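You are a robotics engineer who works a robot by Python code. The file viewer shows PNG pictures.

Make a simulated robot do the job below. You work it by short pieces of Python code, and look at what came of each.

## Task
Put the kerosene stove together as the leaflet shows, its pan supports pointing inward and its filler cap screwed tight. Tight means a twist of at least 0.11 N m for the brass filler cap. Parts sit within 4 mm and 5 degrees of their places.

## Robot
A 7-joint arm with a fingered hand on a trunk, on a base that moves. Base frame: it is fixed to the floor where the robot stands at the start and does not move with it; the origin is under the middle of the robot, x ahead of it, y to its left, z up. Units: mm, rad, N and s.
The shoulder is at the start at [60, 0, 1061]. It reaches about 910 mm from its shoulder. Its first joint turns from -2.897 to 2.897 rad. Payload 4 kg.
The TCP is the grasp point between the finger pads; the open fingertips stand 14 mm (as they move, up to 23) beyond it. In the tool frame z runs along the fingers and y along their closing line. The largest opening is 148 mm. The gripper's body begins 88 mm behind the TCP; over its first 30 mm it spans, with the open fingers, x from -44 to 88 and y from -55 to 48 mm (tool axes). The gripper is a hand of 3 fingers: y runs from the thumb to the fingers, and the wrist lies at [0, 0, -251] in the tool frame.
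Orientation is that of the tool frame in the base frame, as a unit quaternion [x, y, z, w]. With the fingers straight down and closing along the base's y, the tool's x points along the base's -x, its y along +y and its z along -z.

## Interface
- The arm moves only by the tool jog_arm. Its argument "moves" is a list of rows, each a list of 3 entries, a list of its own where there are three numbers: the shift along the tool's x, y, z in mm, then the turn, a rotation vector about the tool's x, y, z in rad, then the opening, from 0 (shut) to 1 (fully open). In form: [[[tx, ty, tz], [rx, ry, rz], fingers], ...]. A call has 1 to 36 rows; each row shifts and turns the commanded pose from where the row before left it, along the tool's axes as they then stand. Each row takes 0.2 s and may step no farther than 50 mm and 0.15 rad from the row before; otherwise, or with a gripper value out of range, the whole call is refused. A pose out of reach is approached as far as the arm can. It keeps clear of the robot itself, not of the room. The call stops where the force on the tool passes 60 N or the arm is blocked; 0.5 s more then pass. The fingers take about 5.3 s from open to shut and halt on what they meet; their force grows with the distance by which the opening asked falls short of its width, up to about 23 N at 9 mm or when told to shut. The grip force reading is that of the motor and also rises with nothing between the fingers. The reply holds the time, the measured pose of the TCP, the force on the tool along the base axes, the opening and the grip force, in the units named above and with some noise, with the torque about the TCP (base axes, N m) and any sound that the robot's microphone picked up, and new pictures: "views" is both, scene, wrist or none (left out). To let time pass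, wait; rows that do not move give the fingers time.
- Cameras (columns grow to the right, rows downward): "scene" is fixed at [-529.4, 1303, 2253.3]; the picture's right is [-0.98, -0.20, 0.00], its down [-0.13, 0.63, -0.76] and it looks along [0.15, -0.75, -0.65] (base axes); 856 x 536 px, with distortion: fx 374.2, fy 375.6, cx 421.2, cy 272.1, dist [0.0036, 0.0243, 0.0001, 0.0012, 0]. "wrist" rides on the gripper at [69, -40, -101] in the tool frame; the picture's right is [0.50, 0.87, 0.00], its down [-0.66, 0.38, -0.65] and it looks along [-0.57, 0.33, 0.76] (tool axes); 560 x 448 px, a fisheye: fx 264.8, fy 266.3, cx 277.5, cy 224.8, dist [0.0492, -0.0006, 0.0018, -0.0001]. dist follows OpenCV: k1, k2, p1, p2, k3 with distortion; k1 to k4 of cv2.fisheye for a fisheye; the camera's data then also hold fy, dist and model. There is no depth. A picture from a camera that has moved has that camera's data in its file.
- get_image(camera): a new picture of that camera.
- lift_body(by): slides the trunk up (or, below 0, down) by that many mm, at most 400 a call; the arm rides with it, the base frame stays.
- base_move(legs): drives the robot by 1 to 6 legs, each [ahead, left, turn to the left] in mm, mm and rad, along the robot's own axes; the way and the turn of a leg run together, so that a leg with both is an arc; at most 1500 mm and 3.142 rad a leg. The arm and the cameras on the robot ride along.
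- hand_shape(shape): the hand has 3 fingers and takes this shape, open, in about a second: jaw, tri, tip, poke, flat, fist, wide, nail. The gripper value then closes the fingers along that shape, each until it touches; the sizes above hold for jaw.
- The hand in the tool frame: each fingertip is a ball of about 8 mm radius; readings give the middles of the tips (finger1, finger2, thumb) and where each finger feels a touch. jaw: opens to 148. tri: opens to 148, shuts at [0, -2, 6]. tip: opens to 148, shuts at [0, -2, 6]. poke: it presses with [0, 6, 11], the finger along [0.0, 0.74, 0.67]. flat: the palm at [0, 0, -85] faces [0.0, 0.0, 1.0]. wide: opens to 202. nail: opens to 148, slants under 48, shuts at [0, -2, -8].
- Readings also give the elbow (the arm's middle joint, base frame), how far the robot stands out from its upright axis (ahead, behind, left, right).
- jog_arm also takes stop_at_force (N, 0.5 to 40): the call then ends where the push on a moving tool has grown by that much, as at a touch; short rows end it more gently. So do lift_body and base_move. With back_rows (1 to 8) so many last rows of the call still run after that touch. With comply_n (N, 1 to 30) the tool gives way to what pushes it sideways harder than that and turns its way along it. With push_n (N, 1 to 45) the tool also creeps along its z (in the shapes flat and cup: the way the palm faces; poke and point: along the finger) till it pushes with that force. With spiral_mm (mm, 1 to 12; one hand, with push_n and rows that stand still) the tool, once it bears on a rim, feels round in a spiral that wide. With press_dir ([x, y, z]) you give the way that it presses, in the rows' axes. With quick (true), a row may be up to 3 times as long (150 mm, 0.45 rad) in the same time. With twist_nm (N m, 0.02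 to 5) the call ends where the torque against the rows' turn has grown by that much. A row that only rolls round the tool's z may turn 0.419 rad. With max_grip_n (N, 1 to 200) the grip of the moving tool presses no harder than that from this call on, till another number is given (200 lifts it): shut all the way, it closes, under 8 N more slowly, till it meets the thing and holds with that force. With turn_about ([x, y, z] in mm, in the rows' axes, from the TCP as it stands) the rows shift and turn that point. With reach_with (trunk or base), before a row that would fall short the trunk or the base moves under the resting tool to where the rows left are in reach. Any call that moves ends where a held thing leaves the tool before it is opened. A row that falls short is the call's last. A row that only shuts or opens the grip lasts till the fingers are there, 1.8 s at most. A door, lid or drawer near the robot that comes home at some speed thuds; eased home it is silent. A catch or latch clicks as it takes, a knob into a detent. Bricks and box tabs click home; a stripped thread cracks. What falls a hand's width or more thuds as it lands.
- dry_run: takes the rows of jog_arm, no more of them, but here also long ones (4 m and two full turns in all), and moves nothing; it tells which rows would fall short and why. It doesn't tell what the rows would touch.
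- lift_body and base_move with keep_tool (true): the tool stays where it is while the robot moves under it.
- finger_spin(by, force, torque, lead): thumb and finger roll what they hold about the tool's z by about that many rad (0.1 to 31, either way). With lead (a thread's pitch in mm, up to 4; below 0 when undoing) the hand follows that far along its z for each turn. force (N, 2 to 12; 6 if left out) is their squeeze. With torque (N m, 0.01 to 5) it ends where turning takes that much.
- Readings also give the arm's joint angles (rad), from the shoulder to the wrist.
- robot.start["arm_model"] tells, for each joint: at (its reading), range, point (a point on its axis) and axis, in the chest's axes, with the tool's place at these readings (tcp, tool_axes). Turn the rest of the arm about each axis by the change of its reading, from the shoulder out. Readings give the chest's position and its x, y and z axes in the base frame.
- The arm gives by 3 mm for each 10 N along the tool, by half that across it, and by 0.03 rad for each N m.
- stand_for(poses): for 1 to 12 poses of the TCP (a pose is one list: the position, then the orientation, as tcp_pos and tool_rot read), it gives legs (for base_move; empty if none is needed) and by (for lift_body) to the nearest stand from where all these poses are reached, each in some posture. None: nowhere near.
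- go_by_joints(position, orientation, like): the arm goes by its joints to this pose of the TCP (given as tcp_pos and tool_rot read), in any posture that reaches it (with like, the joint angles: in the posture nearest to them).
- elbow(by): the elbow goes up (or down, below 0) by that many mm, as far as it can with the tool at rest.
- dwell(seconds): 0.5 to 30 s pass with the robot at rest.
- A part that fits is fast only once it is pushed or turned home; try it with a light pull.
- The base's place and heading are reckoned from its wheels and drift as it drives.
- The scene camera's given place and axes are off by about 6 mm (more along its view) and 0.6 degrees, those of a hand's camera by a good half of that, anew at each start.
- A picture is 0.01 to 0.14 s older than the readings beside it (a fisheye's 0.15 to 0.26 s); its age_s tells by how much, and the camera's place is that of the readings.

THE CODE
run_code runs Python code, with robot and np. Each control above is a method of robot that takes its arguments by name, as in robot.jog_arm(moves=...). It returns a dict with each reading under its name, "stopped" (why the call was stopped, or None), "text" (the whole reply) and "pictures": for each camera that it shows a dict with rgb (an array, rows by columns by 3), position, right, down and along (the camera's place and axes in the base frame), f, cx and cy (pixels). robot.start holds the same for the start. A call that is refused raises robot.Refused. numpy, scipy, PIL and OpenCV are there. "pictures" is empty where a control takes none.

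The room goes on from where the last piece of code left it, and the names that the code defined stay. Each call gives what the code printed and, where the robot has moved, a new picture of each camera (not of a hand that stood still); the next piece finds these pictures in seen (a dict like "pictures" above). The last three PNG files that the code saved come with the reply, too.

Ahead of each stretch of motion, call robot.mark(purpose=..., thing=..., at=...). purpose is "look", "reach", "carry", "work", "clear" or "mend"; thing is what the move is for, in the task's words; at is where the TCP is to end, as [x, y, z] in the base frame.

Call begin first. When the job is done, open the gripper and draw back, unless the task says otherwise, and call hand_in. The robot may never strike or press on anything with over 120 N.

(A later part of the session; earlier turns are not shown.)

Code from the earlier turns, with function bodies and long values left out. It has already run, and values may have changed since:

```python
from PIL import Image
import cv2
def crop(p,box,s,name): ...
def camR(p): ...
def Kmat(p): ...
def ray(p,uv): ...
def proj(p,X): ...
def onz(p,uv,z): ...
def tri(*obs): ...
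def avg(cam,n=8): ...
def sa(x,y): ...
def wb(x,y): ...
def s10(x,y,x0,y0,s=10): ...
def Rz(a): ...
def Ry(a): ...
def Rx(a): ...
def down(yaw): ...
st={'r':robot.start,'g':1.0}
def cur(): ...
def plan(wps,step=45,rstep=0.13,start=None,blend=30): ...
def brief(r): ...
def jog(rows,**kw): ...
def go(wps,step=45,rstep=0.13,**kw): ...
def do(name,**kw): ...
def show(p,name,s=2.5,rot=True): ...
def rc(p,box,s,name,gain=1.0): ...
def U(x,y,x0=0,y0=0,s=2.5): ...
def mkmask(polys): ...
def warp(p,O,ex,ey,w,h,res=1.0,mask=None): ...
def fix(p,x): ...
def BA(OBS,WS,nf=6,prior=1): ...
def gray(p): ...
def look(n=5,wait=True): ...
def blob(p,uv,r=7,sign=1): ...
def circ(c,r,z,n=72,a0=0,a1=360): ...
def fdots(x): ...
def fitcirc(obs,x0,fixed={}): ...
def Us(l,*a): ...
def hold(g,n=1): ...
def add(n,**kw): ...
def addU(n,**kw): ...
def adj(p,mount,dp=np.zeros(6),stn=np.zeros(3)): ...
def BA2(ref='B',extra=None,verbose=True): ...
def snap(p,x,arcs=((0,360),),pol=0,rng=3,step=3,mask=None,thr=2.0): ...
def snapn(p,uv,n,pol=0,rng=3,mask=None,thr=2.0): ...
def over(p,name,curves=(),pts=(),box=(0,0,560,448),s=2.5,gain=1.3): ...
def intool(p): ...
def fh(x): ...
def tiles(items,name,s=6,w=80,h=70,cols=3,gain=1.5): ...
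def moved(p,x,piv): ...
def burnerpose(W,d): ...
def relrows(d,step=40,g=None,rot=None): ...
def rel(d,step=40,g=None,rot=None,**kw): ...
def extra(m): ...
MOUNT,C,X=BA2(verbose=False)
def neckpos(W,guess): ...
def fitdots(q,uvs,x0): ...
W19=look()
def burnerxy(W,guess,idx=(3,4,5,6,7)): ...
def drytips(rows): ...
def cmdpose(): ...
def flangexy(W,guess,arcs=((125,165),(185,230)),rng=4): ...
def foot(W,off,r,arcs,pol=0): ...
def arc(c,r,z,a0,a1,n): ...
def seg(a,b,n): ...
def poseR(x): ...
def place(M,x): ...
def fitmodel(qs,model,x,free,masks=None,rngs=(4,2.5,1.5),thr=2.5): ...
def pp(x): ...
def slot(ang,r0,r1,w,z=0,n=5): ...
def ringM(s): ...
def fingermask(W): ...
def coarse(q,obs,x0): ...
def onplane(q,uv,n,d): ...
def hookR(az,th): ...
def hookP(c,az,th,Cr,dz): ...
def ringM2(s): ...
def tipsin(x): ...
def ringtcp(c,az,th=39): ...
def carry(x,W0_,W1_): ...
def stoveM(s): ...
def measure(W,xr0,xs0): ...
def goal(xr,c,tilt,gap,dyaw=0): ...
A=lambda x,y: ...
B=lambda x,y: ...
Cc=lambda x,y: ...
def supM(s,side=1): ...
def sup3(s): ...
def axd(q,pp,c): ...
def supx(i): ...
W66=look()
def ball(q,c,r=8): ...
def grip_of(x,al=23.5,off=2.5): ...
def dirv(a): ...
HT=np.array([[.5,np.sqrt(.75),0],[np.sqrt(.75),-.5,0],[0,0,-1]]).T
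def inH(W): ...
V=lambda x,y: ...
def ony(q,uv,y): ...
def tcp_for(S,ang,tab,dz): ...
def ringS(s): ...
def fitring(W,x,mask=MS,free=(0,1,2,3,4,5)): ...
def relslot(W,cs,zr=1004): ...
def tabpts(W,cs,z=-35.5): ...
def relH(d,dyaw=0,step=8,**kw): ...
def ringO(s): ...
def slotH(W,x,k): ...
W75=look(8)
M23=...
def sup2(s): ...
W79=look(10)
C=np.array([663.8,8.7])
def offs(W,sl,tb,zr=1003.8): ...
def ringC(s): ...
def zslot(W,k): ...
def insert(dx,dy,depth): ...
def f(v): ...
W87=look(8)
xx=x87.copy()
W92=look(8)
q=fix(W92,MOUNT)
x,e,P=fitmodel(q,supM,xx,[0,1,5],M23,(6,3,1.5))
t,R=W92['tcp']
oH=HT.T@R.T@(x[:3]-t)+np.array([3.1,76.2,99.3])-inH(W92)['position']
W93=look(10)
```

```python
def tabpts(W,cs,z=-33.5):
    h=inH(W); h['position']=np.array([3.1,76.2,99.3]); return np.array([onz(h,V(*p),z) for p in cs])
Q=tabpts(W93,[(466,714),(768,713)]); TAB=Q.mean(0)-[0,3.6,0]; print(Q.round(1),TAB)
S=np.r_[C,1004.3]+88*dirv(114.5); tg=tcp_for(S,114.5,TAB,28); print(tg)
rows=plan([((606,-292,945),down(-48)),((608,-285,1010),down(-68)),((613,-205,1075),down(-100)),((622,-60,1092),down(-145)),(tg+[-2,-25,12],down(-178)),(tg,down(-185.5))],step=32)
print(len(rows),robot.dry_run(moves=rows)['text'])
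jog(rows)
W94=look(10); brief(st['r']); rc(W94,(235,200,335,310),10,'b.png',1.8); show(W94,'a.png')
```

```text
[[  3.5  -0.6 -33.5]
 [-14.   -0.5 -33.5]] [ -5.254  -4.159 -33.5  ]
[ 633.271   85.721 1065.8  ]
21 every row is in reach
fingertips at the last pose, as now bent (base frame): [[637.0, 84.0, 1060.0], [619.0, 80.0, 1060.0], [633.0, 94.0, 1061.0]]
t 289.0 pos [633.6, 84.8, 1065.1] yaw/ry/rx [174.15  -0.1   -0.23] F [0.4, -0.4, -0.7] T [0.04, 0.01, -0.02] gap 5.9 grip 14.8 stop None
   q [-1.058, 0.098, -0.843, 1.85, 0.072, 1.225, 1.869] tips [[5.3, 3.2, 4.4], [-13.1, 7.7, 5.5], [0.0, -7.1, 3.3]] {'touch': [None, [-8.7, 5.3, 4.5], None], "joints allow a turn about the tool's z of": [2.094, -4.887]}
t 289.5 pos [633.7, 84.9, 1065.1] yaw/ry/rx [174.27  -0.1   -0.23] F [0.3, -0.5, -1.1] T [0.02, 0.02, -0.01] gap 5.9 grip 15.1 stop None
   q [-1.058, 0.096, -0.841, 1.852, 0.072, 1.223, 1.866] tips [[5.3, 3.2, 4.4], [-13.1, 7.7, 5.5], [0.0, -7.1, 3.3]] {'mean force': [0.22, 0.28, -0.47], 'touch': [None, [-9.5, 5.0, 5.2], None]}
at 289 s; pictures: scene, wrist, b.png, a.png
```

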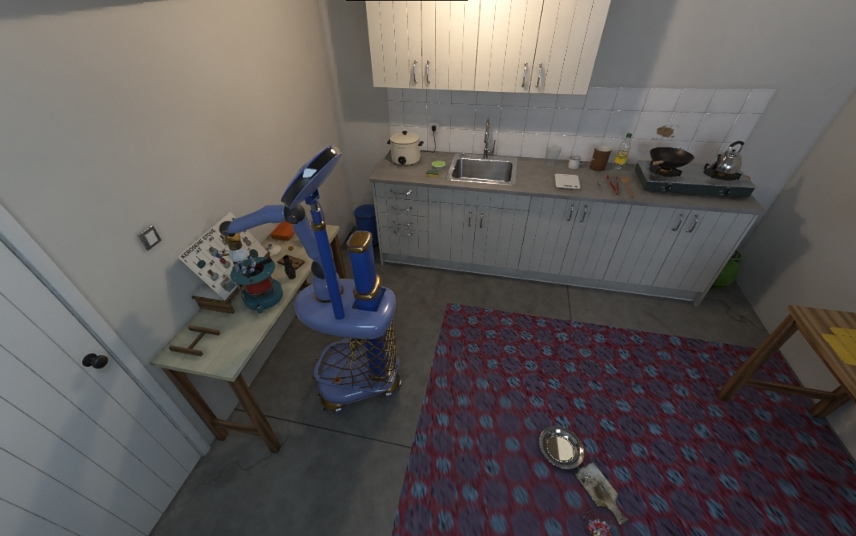

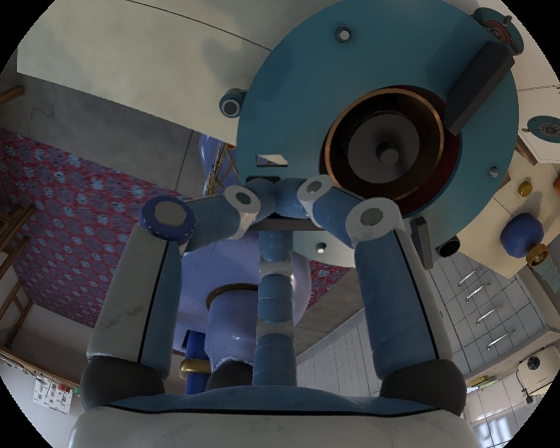

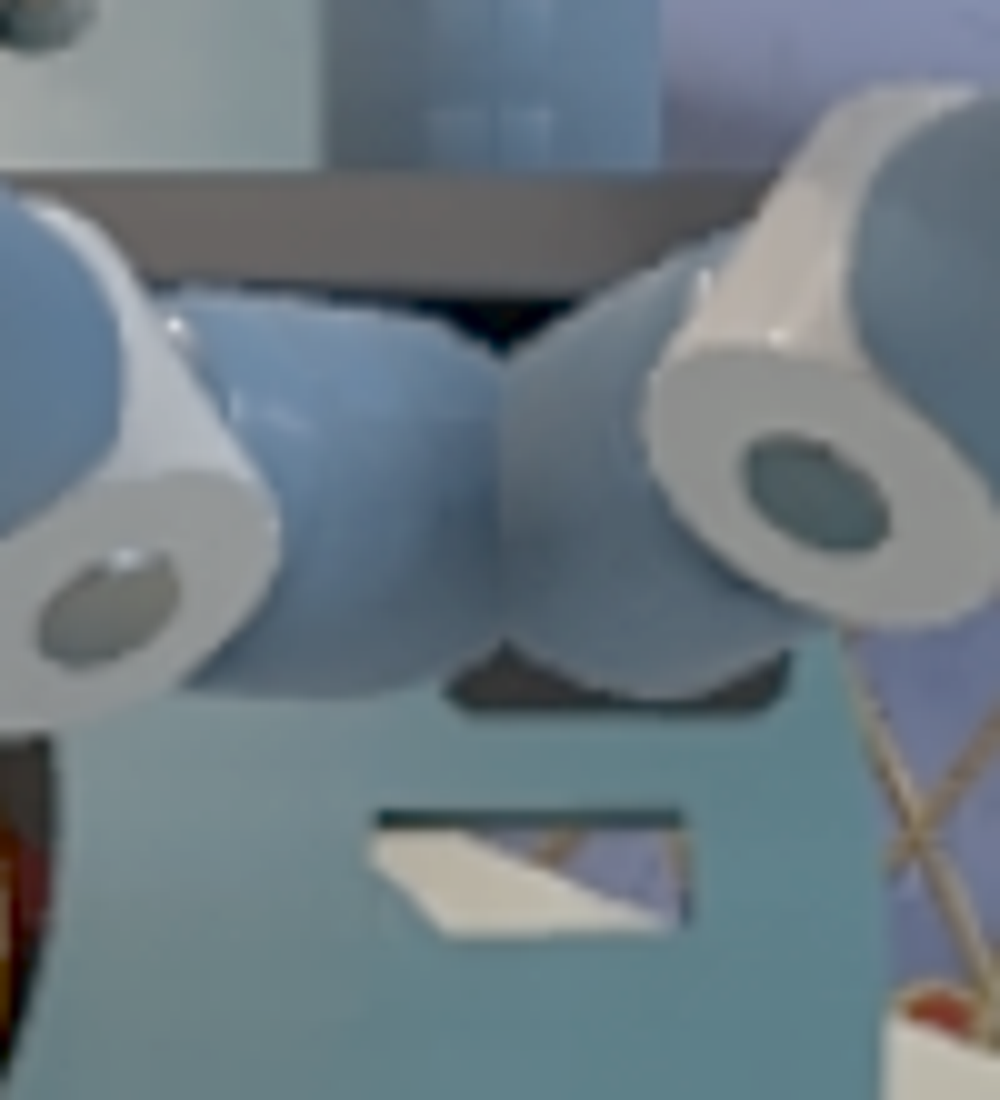

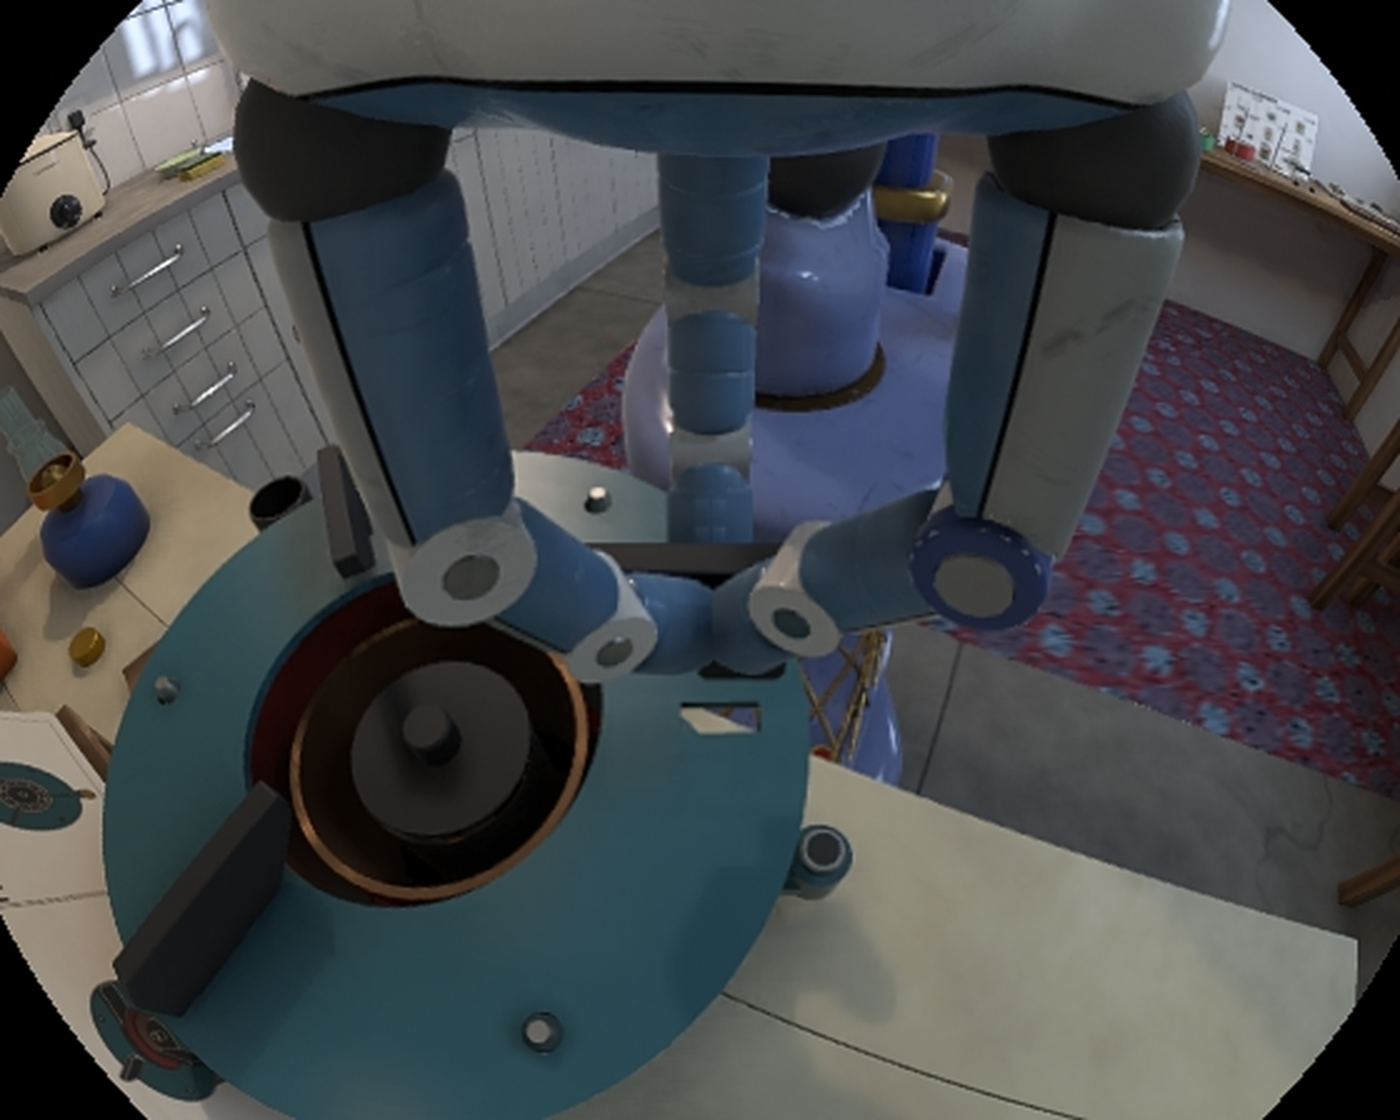

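```python
def offs(W,sl,tb,zr=1004.3):
    q=fix(W,MOUNT); zt=q['position'][2]-133
    P=np.array([onz(q,V(*p),zr) for p in sl]); Q=np.array([onz(q,V(*p),zt) for p in tb]); Hm=W['tcp'][1]@HT
    a=lambda X:np.degrees(np.arctan2(*(X[0]-X[1])[1::-1]))
    d=P.mean(0)-Q.mean(0)-1.2*Hm[:,1]; print('H offset',(Hm.T@(d*[1,1,0])).round(1),'dz',d[2].round(1),'dyaw',round((a(P)-a(Q)+180)%360-180,1)); return d
z=zslot(W94,0); d=offs(W94,[(372,940),(692,934)],[(466,716),(768,716)],z)
rel(d+[0,0,4],step=8,stop_at_force=6)
W95=look(10); brief(st['r']); rc(W95,(235,200,335,310),10,'b.png',1.8); z=zslot(W95,0)
```

```text
ring [ 664.3    3.4 1003. ] slot z 1002.74 0.18
H offset [ 4.5 -0.4 -0. ] dz -28.1 dyaw 1.4
t 290.9 pos [633.5, 84.2, 1040.7] yaw/ry/rx [174.27  -0.1   -0.23] F [0.8, -0.7, -1.2] T [0.01, 0.0, 0.03] gap 5.9 grip 14.5 stop None
   q [-1.033, 0.126, -0.84, 1.904, 0.098, 1.154, 1.833] tips [[5.3, 3.2, 4.4], [-13.1, 7.7, 5.5], [0.0, -7.1, 3.3]] {'touch': [None, [-9.2, 4.7, 4.3], None], "joints allow a turn about the tool's z of": [1.222, -4.887]}
t 291.4 pos [633.5, 84.3, 1040.7] yaw/ry/rx [174.27  -0.1   -0.23] F [0.9, -0.4, -0.8] T [0.0, -0.02, -0.04] gap 5.9 grip 15.3 stop None
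   q [-1.035, 0.124, -0.84, 1.904, 0.098, 1.152, 1.833] tips [[5.3, 3.2, 4.4], [-13.1, 7.7, 5.5], [0.0, -7.1, 3.3]] {'mean force': [-0.38, -0.22, -0.79], 'touch': [None, [-8.7, 5.0, 5.2], None]}
ring [ 665.4    4.6 1004.3] slot z 1003.93 0.18
at 291 s; pictures: scene, wrist, b.png
```

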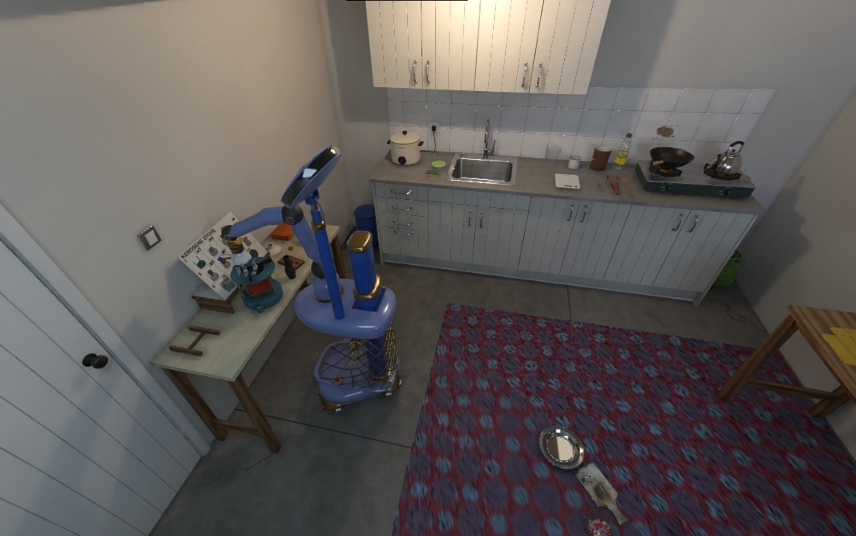

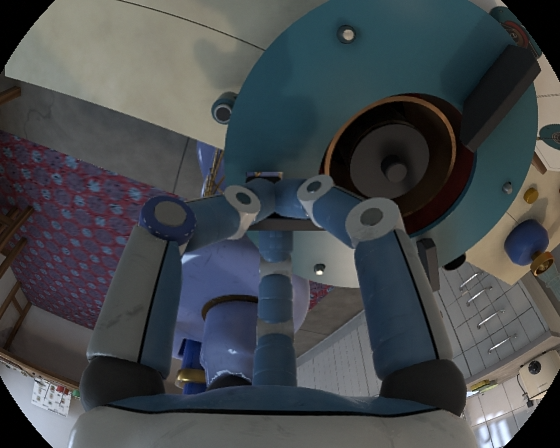

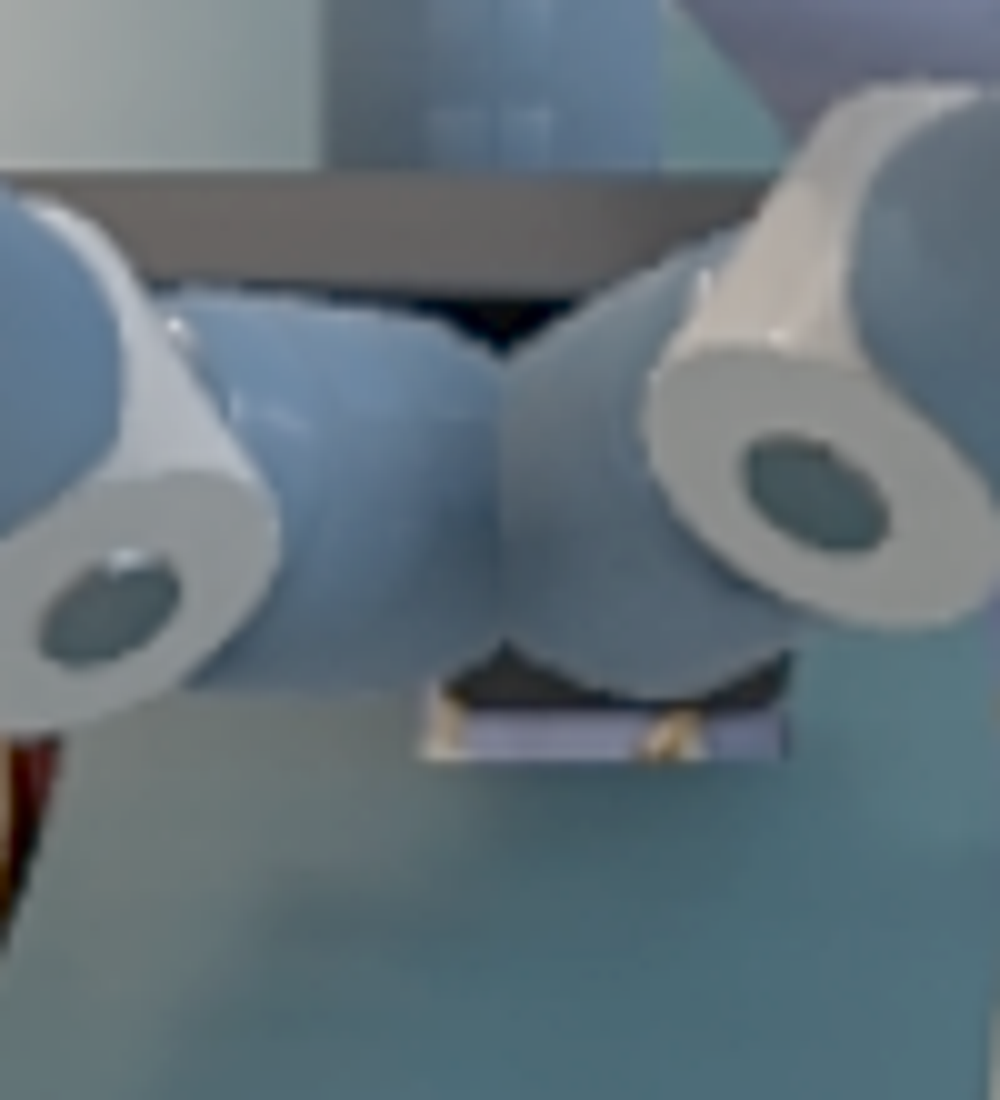

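```python
d=offs(W95,[(418,762),(790,760)],[(466,714),(768,714)],z)
Hm=cur()[1]@HT; dh=Hm.T@d
insert(dh[0],dh[1]-0.2,17)
W96=look(10); brief(st['r']); rc(W96,(235,200,335,310),10,'b.png',1.8)
```

```text
H offset [ 0.6 -0.2 -0. ] dz -3.9 dyaw 0.4
t 293.9 pos [633.9, 82.6, 1026.0] yaw/ry/rx [174.27  -0.1   -0.35] F [0.4, 0.8, -0.5] T [0.01, 0.0, 0.0] gap 6.0 grip 15.1 stop stopped in row 9: the force on the tool changed by as much as was asked; the commanded pose now lies on the row's line, as far along as the tool got
   q [-1.021, 0.143, -0.833, 1.936, 0.113, 1.11, 1.815] tips [[5.9, 3.4, 5.7], [-13.1, 7.7, 5.5], [-0.6, -6.6, 4.9]] {'touch': [None, [-8.4, 4.6, 5.4], None], "joints allow a turn about the tool's z of": [2.094, -4.887], 'stopped in row 9': "the force on the tool changed by as much as was asked; the commanded pose now lies on the row's line, as far along as the tool got"}
t 294.4 pos [633.9, 82.6, 1026.0] yaw/ry/rx [174.04  -0.1   -0.23] F [0.3, -0.6, -0.7] T [0.01, 0.02, 0.01] gap 6.0 grip 15.1 stop None
   q [-1.021, 0.143, -0.833, 1.936, 0.113, 1.11, 1.815] tips [[5.9, 3.4, 5.7], [-13.1, 7.7, 5.5], [-0.6, -6.6, 4.9]] {'mean force': [0.13, 0.12, -0.19], 'touch': [None, [-9.0, 4.5, 4.9], None]}
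at 294 s; pictures: scene, wrist, b.png
```

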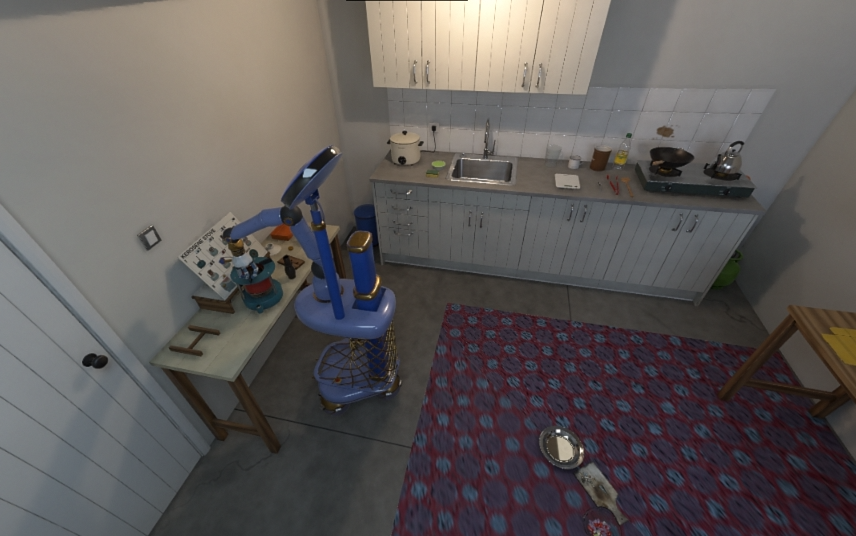

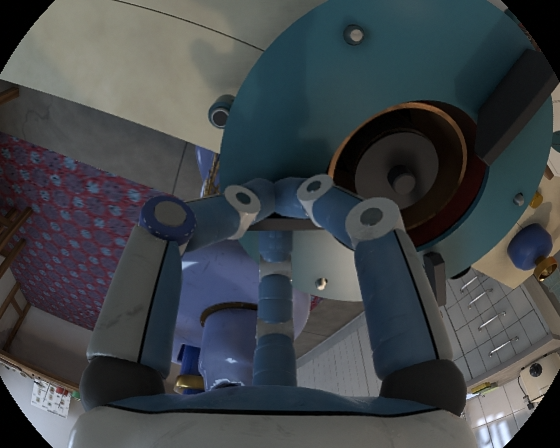

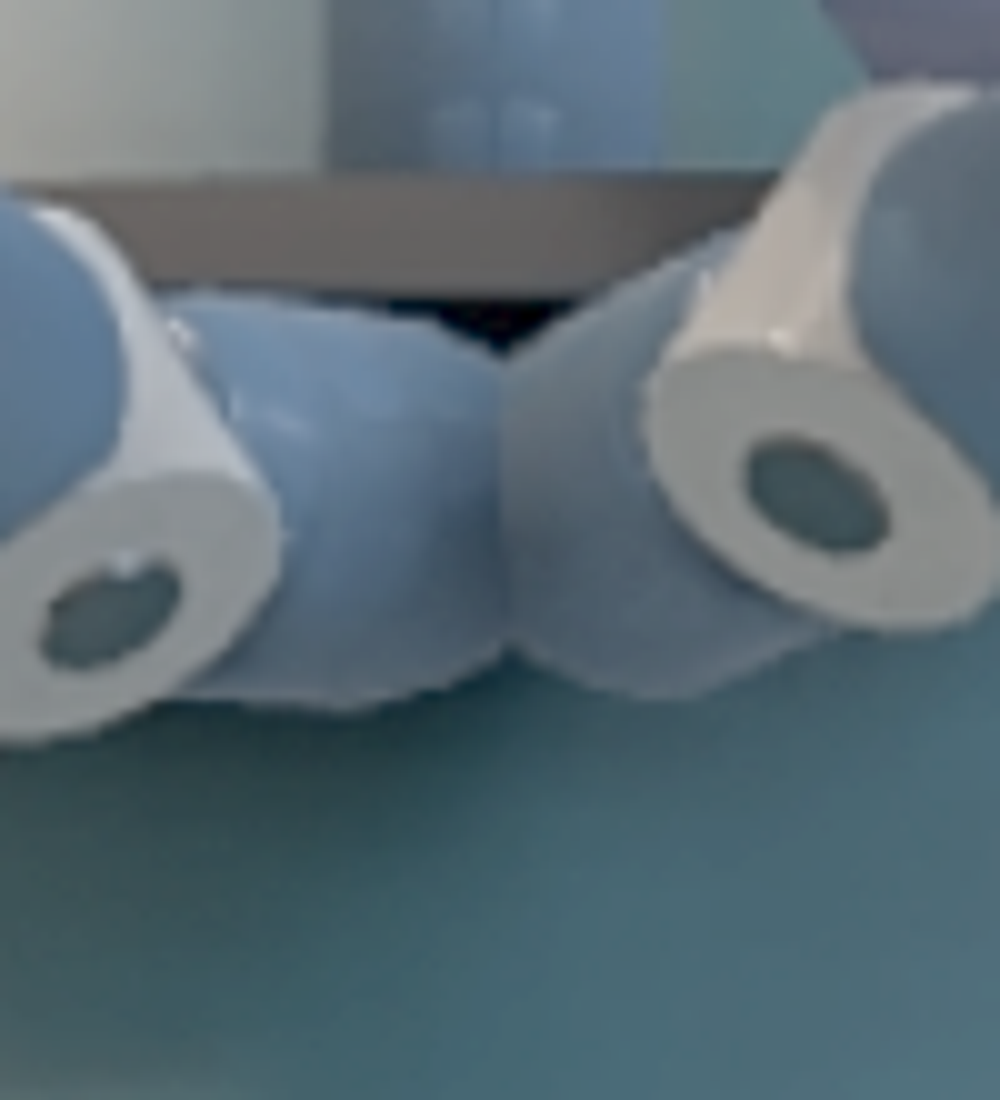

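```python
p,R=cur(); robot.mark(purpose='clear',thing='pan support 3',at=(p+[0,0,45]).round(0).tolist())
jog(hold(0.23,1))
W97=look(8); rc(W97,(170,170,390,330),5,'a.png',1.8)
rel([0,0,45],step=15)
W98=look(10); show(W98,'b.png'); rc(W98,(295,320,355,380),14,'c.png',1.6)
```

```text
t 295.9 pos [633.9, 82.7, 1025.8] yaw/ry/rx [174.04  -0.1   -0.23] F [0.3, 1.1, 0.2] T [0.01, 0.0, -0.02] gap 33.8 grip 0.1 stop None
   q [-1.021, 0.145, -0.833, 1.936, 0.115, 1.108, 1.815] tips [[21.1, 12.6, 4.8], [-22.3, 13.1, 5.9], [-0.5, -24.5, 6.3]] {'mean force': [0.05, 0.07, 0.46], "joints allow a turn about the tool's z of": [2.094, -4.887]}
t 297.4 pos [634.2, 82.4, 1072.9] yaw/ry/rx [174.38  -0.22  -0.24] F [0.4, 0.2, 0.2] T [0.02, 0.0, -0.03] gap 34.5 grip 0.1 stop None
   q [-1.033, 0.087, -0.826, 1.838, 0.065, 1.241, 1.861] tips [[21.1, 12.6, 4.8], [-22.3, 13.1, 5.9], [-0.5, -24.5, 6.3]] {"joints allow a turn about the tool's z of": [2.094, -4.887]}
at 298 s; pictures: scene, wrist, a.png, b.png, c.png
```

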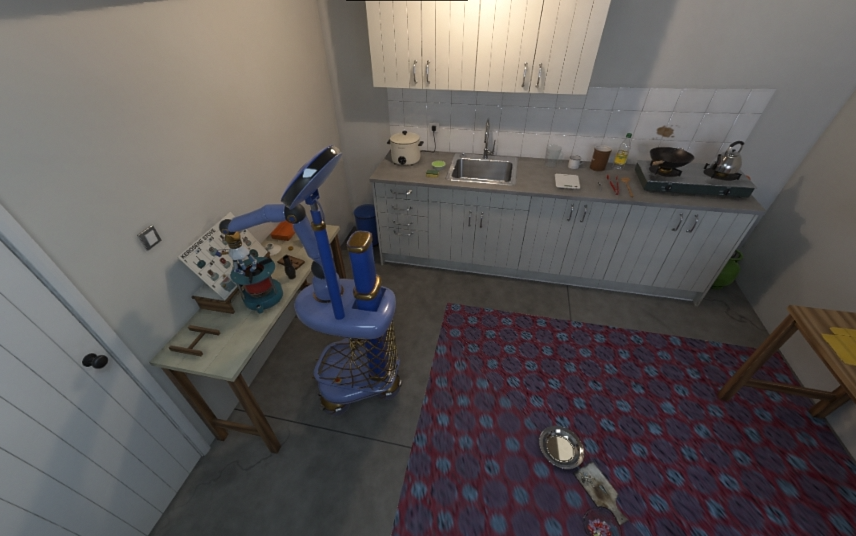

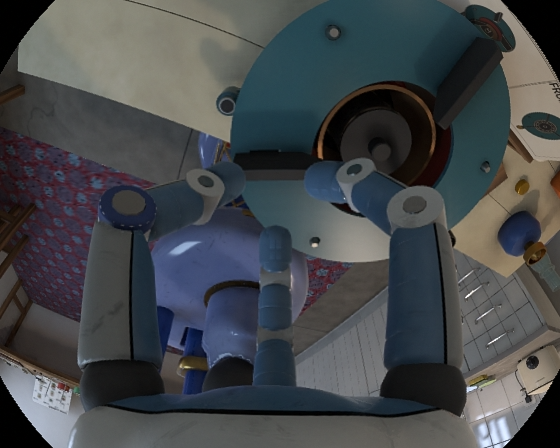

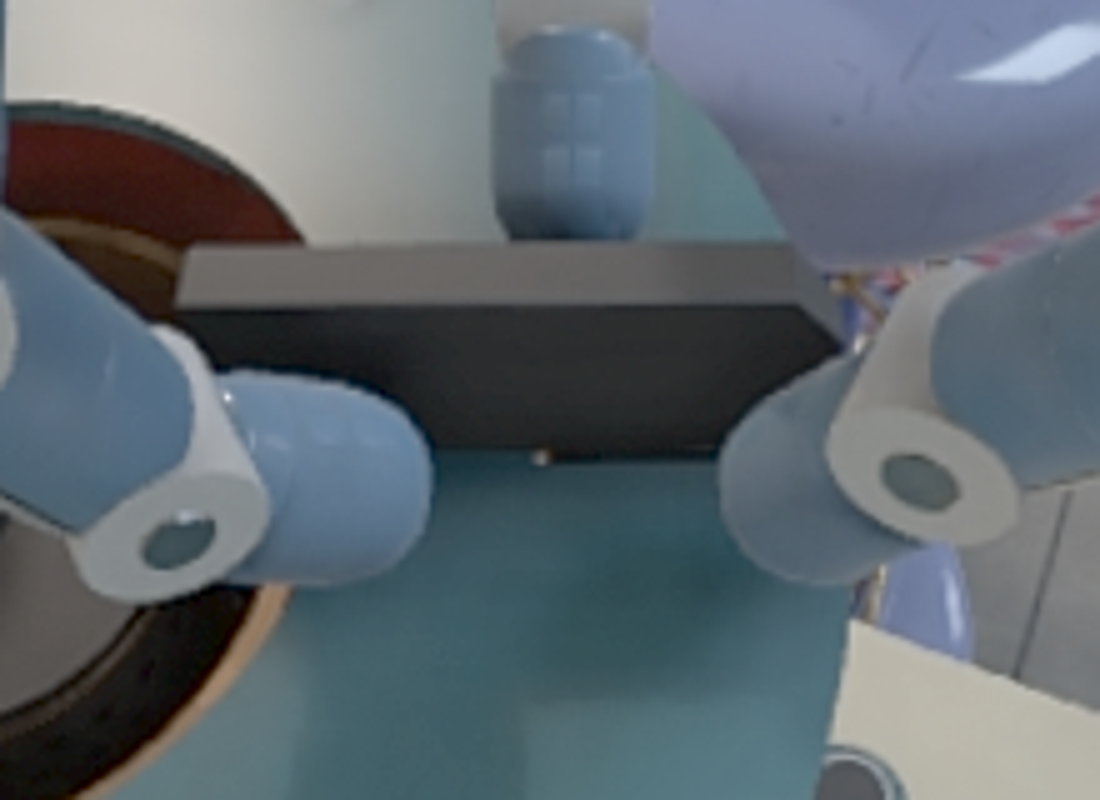

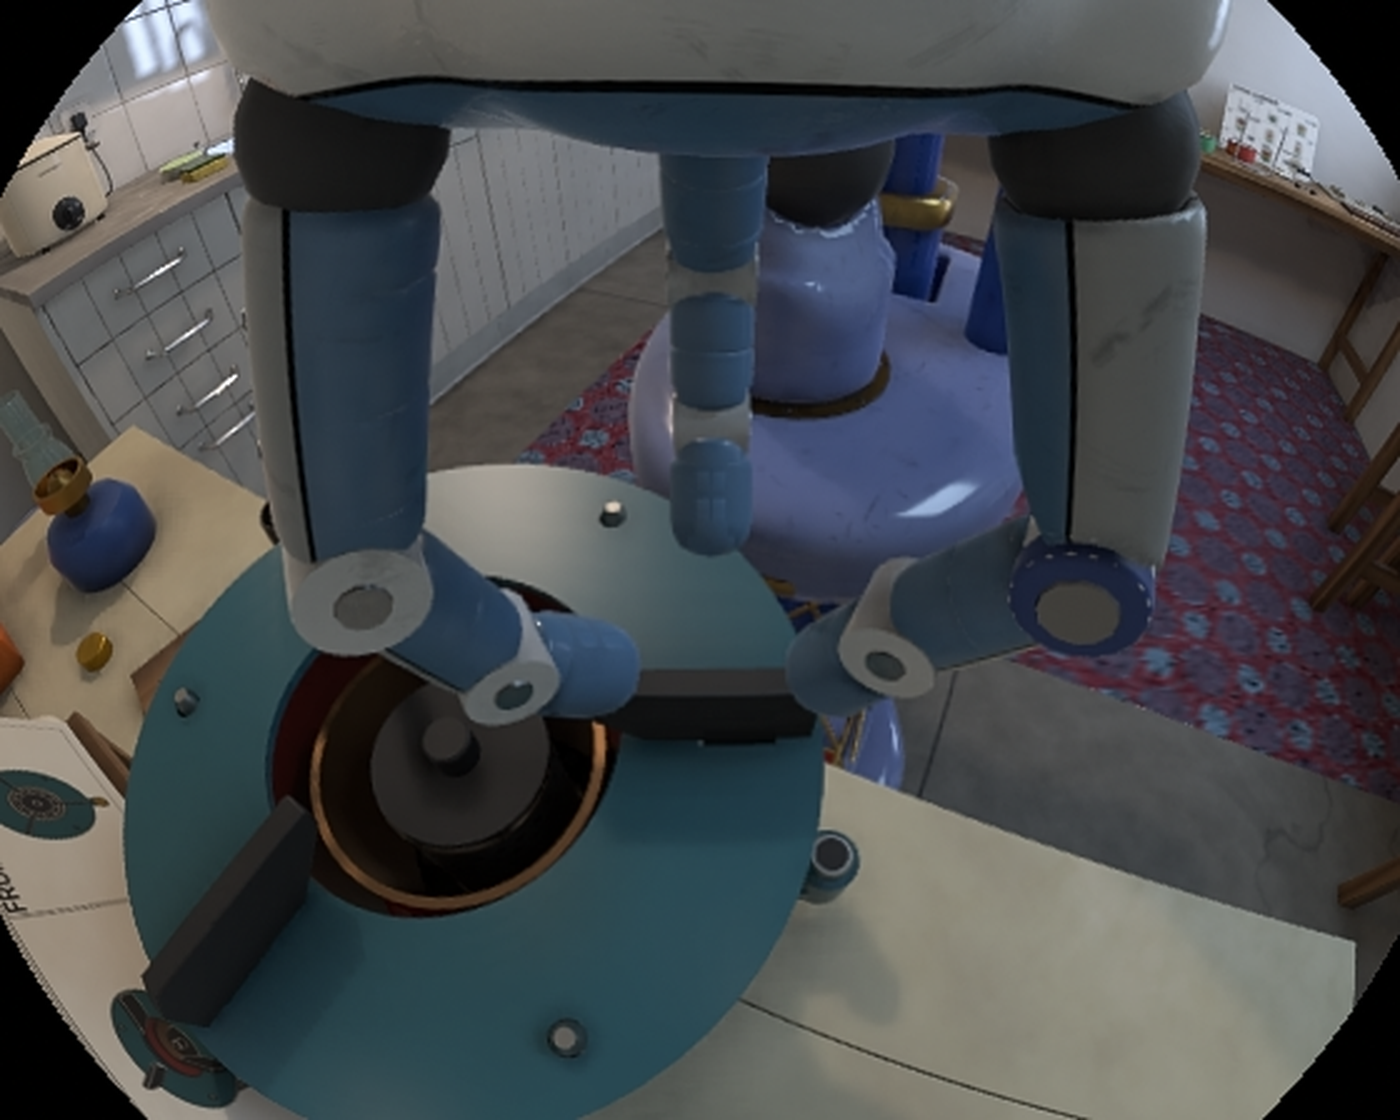

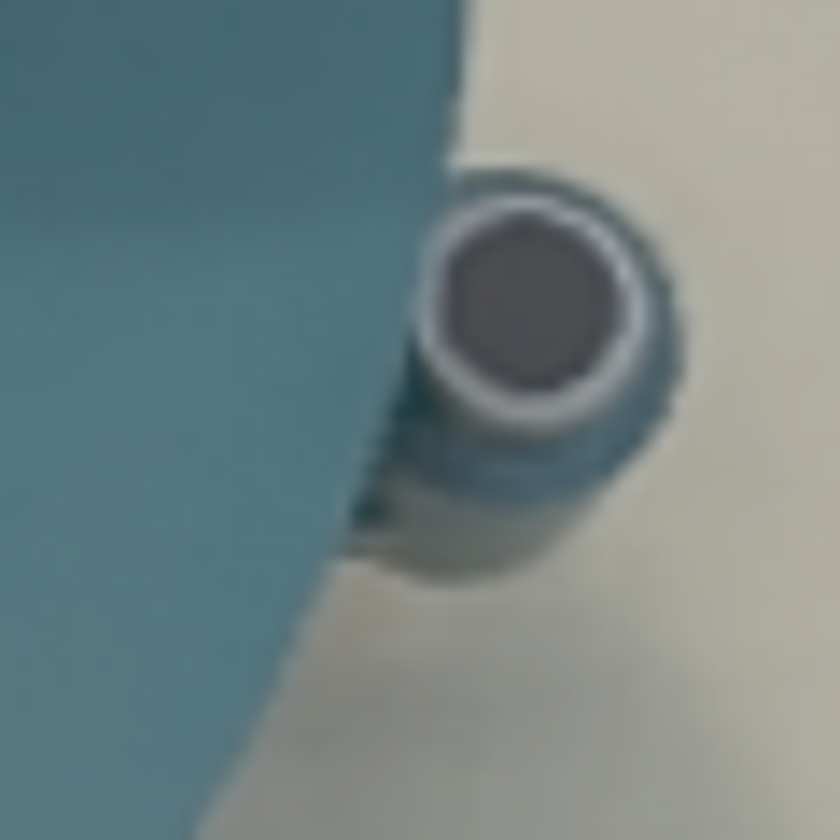

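```python
S3=avg('scene',12)
im=Image.fromarray(S3['rgb']).crop((200,195,310,325)).resize((990,1170),Image.BICUBIC); a=np.array(im)
t,R=cur()
for zz,rr in((-88,48),(-136,48),(-180,45),(-251,45)):
    P=t+(np.c_[rr*np.cos(np.linspace(0,6.28,30)),rr*np.sin(np.linspace(0,6.28,30)),np.full(30,zz)])@R.T
    for u in proj(S3,P): cv2.circle(a,(int((u[0]-200+.5)*9),int((u[1]-195+.5)*9)),2,(255,255,0),-1)
for u in proj(S3,circ(C,112,1004)): cv2.circle(a,(int((u[0]-200+.5)*9),int((u[1]-195+.5)*9)),2,(255,0,255),-1)
Image.fromarray(a).save('a.png'); im.save('b.png')
Wt=intool(W98); axd(Wt,[(207,2),(210,30),(228,65),(1235,2),(1228,40),(1205,78),(235,130),(1200,135)],(0,0))
print(robot.start['arm_model'])
```

```text
(207, 2) r 47.1 z -101.0
(210, 30) r 47.4 z -99.0
(228, 65) r 46.8 z -96.0
(1235, 2) r 44.3 z -102.0
(1228, 40) r 44.6 z -100.0
(1205, 78) r 43.7 z -96.0
(235, 130) r 47.7 z -92.0
(1200, 135) r 44.6 z -92.0
{'at': [0.47141, -0.19181, -0.44122, 2.06525, -0.08604, 1.25123, -2.44922], 'range': [[-2.86234, 2.86234], [-1.46608, 2.05949], [-2.56563, 2.56563], [0.03491, 2.56563], [-2.86234, 2.86234], [-2.00713, 2.00713], [-3.00197, 3.00197]], 'point': [[60.0, 0.0, -161.7], [60.0, 0.0, 0.2], [42.9, 8.7, 99.3], [24.6, 0.5, 336.9], [92.2, -85.9, 338.9], [225.5, -246.6, 269.9], [225.5, -246.6, 199.9]], 'axis': [[0.0, 0.0, -1.0], [0.4541, 0.891, 0.0], [-0.1699, 0.0866, 0.9817], [0.7841, 0.6153, 0.0814], [0.6061, -0.7308, -0.3141], [0.7697, 0.6384, -0.0002], [-0.0001, -0.0001, -1.0]], 'slides': [False, False, False, False, False, False, False], 'tcp': [225.5, -246.6, 19.2], 'tool_axes': [[-1.0, 0.0, 0.0001], [0.0, 1.0, -0.0001], [-0.0001, -0.0001, -1.0]]}
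at 298 s; pictures: a.png, b.png
```

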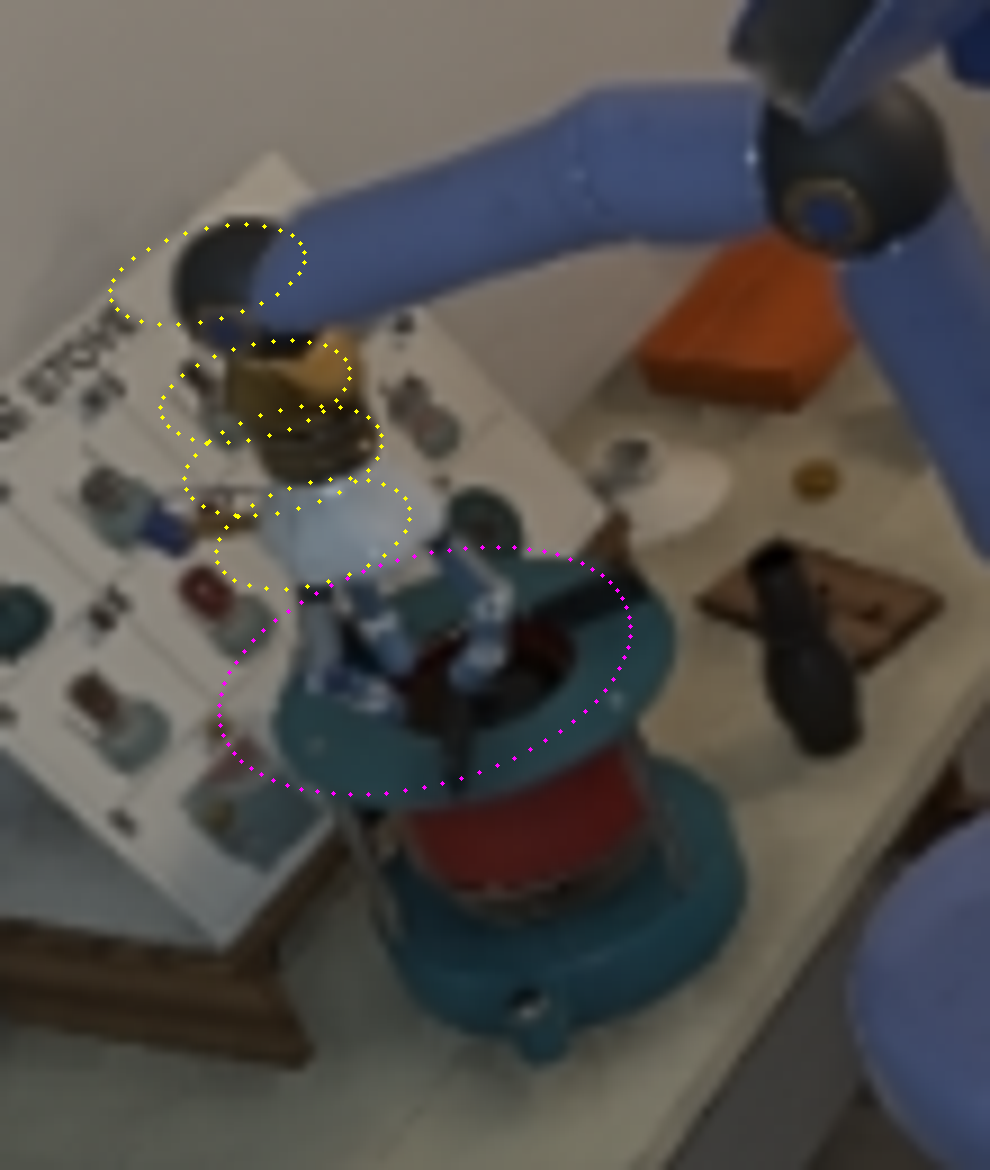

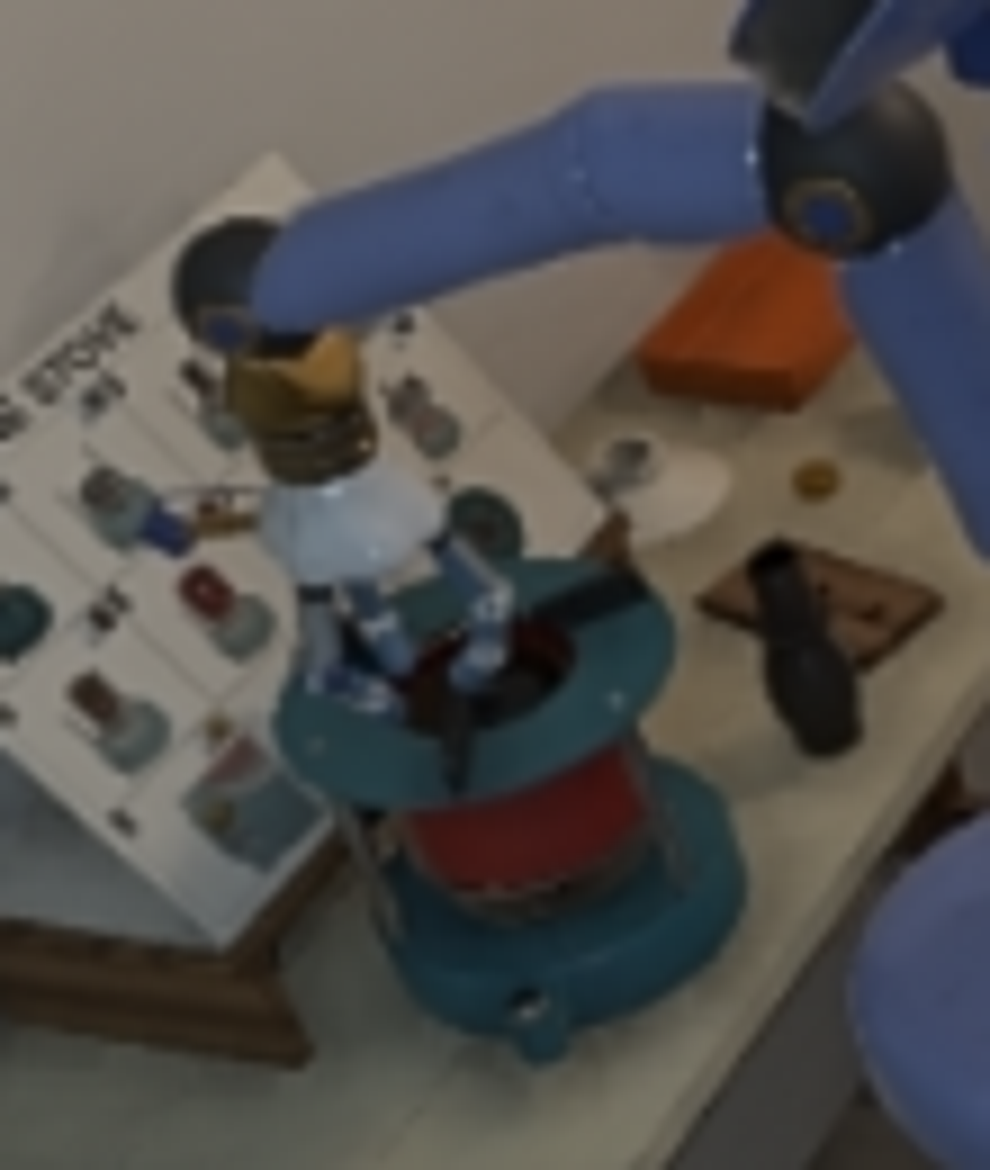

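```python
ims=[]
for W in (W19,W87,W92,W75,W66,W79):
    u=proj(fix(W,MOUNT),[[720,-439,808]])[0]; x,y=int(559-u[0]),int(447-u[1]); rc(W,(x-20,y-20,x+20,y+20),10,'t.png',1.5); ims.append(np.array(Image.open('t.png'))); print((x-20,y-20))
Image.fromarray(np.vstack([np.hstack(ims[:3]),np.hstack(ims[3:])])).save('a.png')
ims=[]
cand=[]
for n in range(40,99):
    W=globals()['W%d'%n]; q=fix(W,MOUNT); u=proj(q,[[606.5,132,865]])[0]; d=np.array([606.5,132,865])-q['position']
    if 15<u[0]<545 and 15<u[1]<433: cand.append(n)
print(cand)
for n in cand:
    W=globals()['W%d'%n]; u=proj(fix(W,MOUNT),[[606.5,132,862]])[0]; x,y=int(559-u[0]),int(447-u[1]); rc(W,(x-20,y-20,x+20,y+20),4,'t.png',1.5); a=np.array(Image.open('t.png')); cv2.putText(a,str(n),(2,14),0,0.5,(255,255,0)); ims.append(a)
while len(ims)%8: ims.append(ims[0]*0)
Image.fromarray(np.vstack([np.hstack(ims[i:i+8]) for i in range(0,len(ims),8)])).save('b.png')
import os; os.remove('t.png')
```

```text
(285, 237)
(368, 135)
(369, 127)
(369, 172)
(385, 170)
(392, 218)
Traceback (most recent call last):
  File "code145", line 8, in <module>
    W=globals()['W%d'%n]; q=fix(W,MOUNT); u=proj(q,[[606.5,132,865]])[0]; d=np.array([606.5,132,865])-q['position']
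      ~~~~~~~~~^^^^^^^^^
KeyError: 'W78'
at 298 s; pictures: t.png, a.png
```

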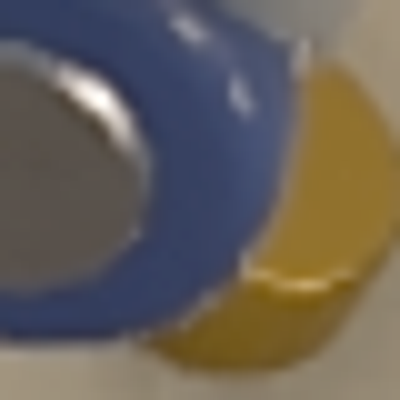

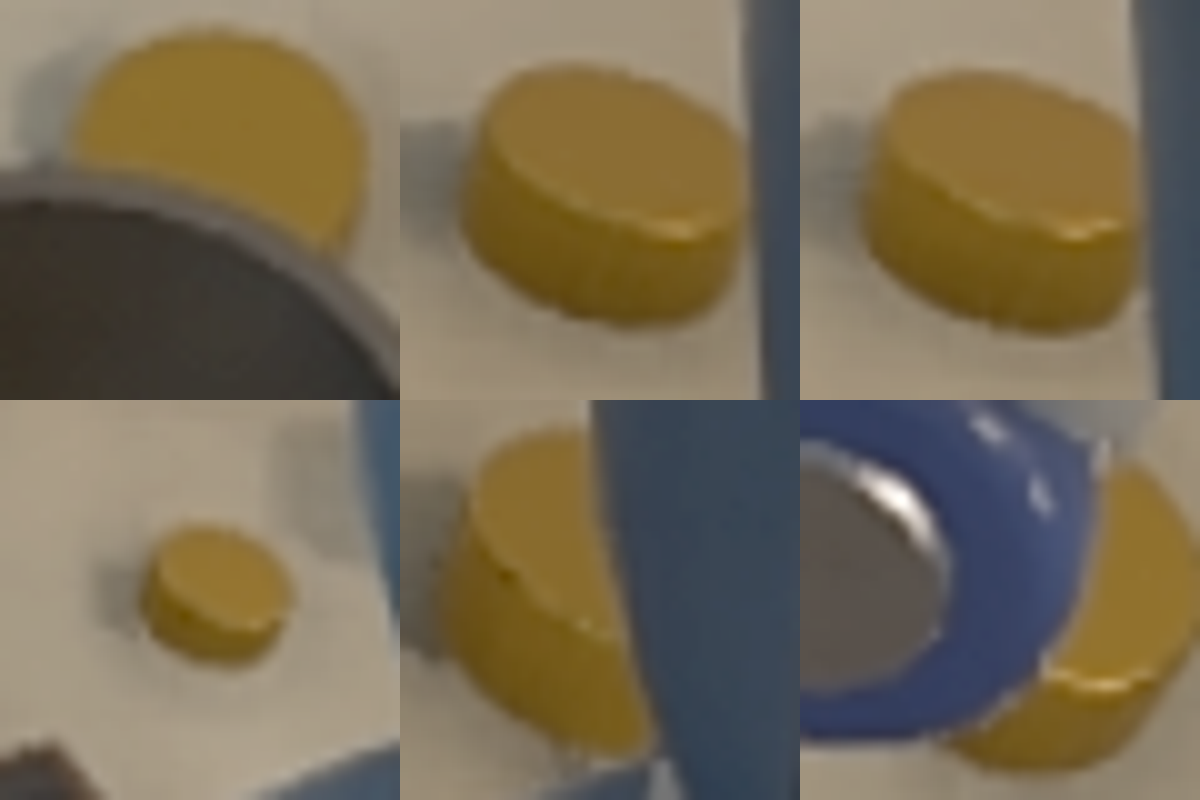

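```python
def capM(az):
    def m(s): return np.vstack([arc((0,0),s[0],s[1],az+95,az+265,30),arc((0,0),s[0],s[1],az-85,az+85,24),arc((0,0),s[0],0,az-80,az+80,30)])
    return m
for W in (W87,W92,W75):
    q=fix(W,MOUNT); d=q['position']-[720,-439,0]; az=np.degrees(np.arctan2(d[1],d[0]))
    x,e,P=fitmodel(q,capM(az),[720,-439,800.5,0,0,0,15,13.5],[0,1,6,7],None,(3,2,1.5)); print(x.round(2),e)
ims=[];cand=[]
for n in range(0,99):
    W=globals().get('W%d'%n)
    if W is None: continue
    u=proj(fix(W,MOUNT),[[606.5,132,865]])[0]
    if 15<u[0]<545 and 15<u[1]<433 and n>=10: cand.append(n)
for n in cand:
    W=globals()['W%d'%n]; u=proj(fix(W,MOUNT),[[606.5,132,862]])[0]; x,y=int(559-u[0]),int(447-u[1]); rc(W,(x-20,y-20,x+20,y+20),4,'b.png',1.5); a=np.array(Image.open('b.png')); cv2.putText(a,str(n),(2,14),0,0.5,(255,255,0)); ims.append(a)
while len(ims)%8: ims.append(ims[0]*0)
Image.fromarray(np.vstack([np.hstack(ims[i:i+8]) for i in range(0,len(ims),8)])).save('b.png')
```

```text
[ 723.35 -440.88  800.5     0.      0.      0.     15.97   13.08] 0.1904940692421188
[ 723.09 -441.45  800.5     0.      0.      0.     15.89   13.3 ] 0.17165148022067894
[ 722.94 -444.44  800.5     0.      0.      0.     16.13   12.44] 0.09513567002644739
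at 298 s; pictures: b.png
```

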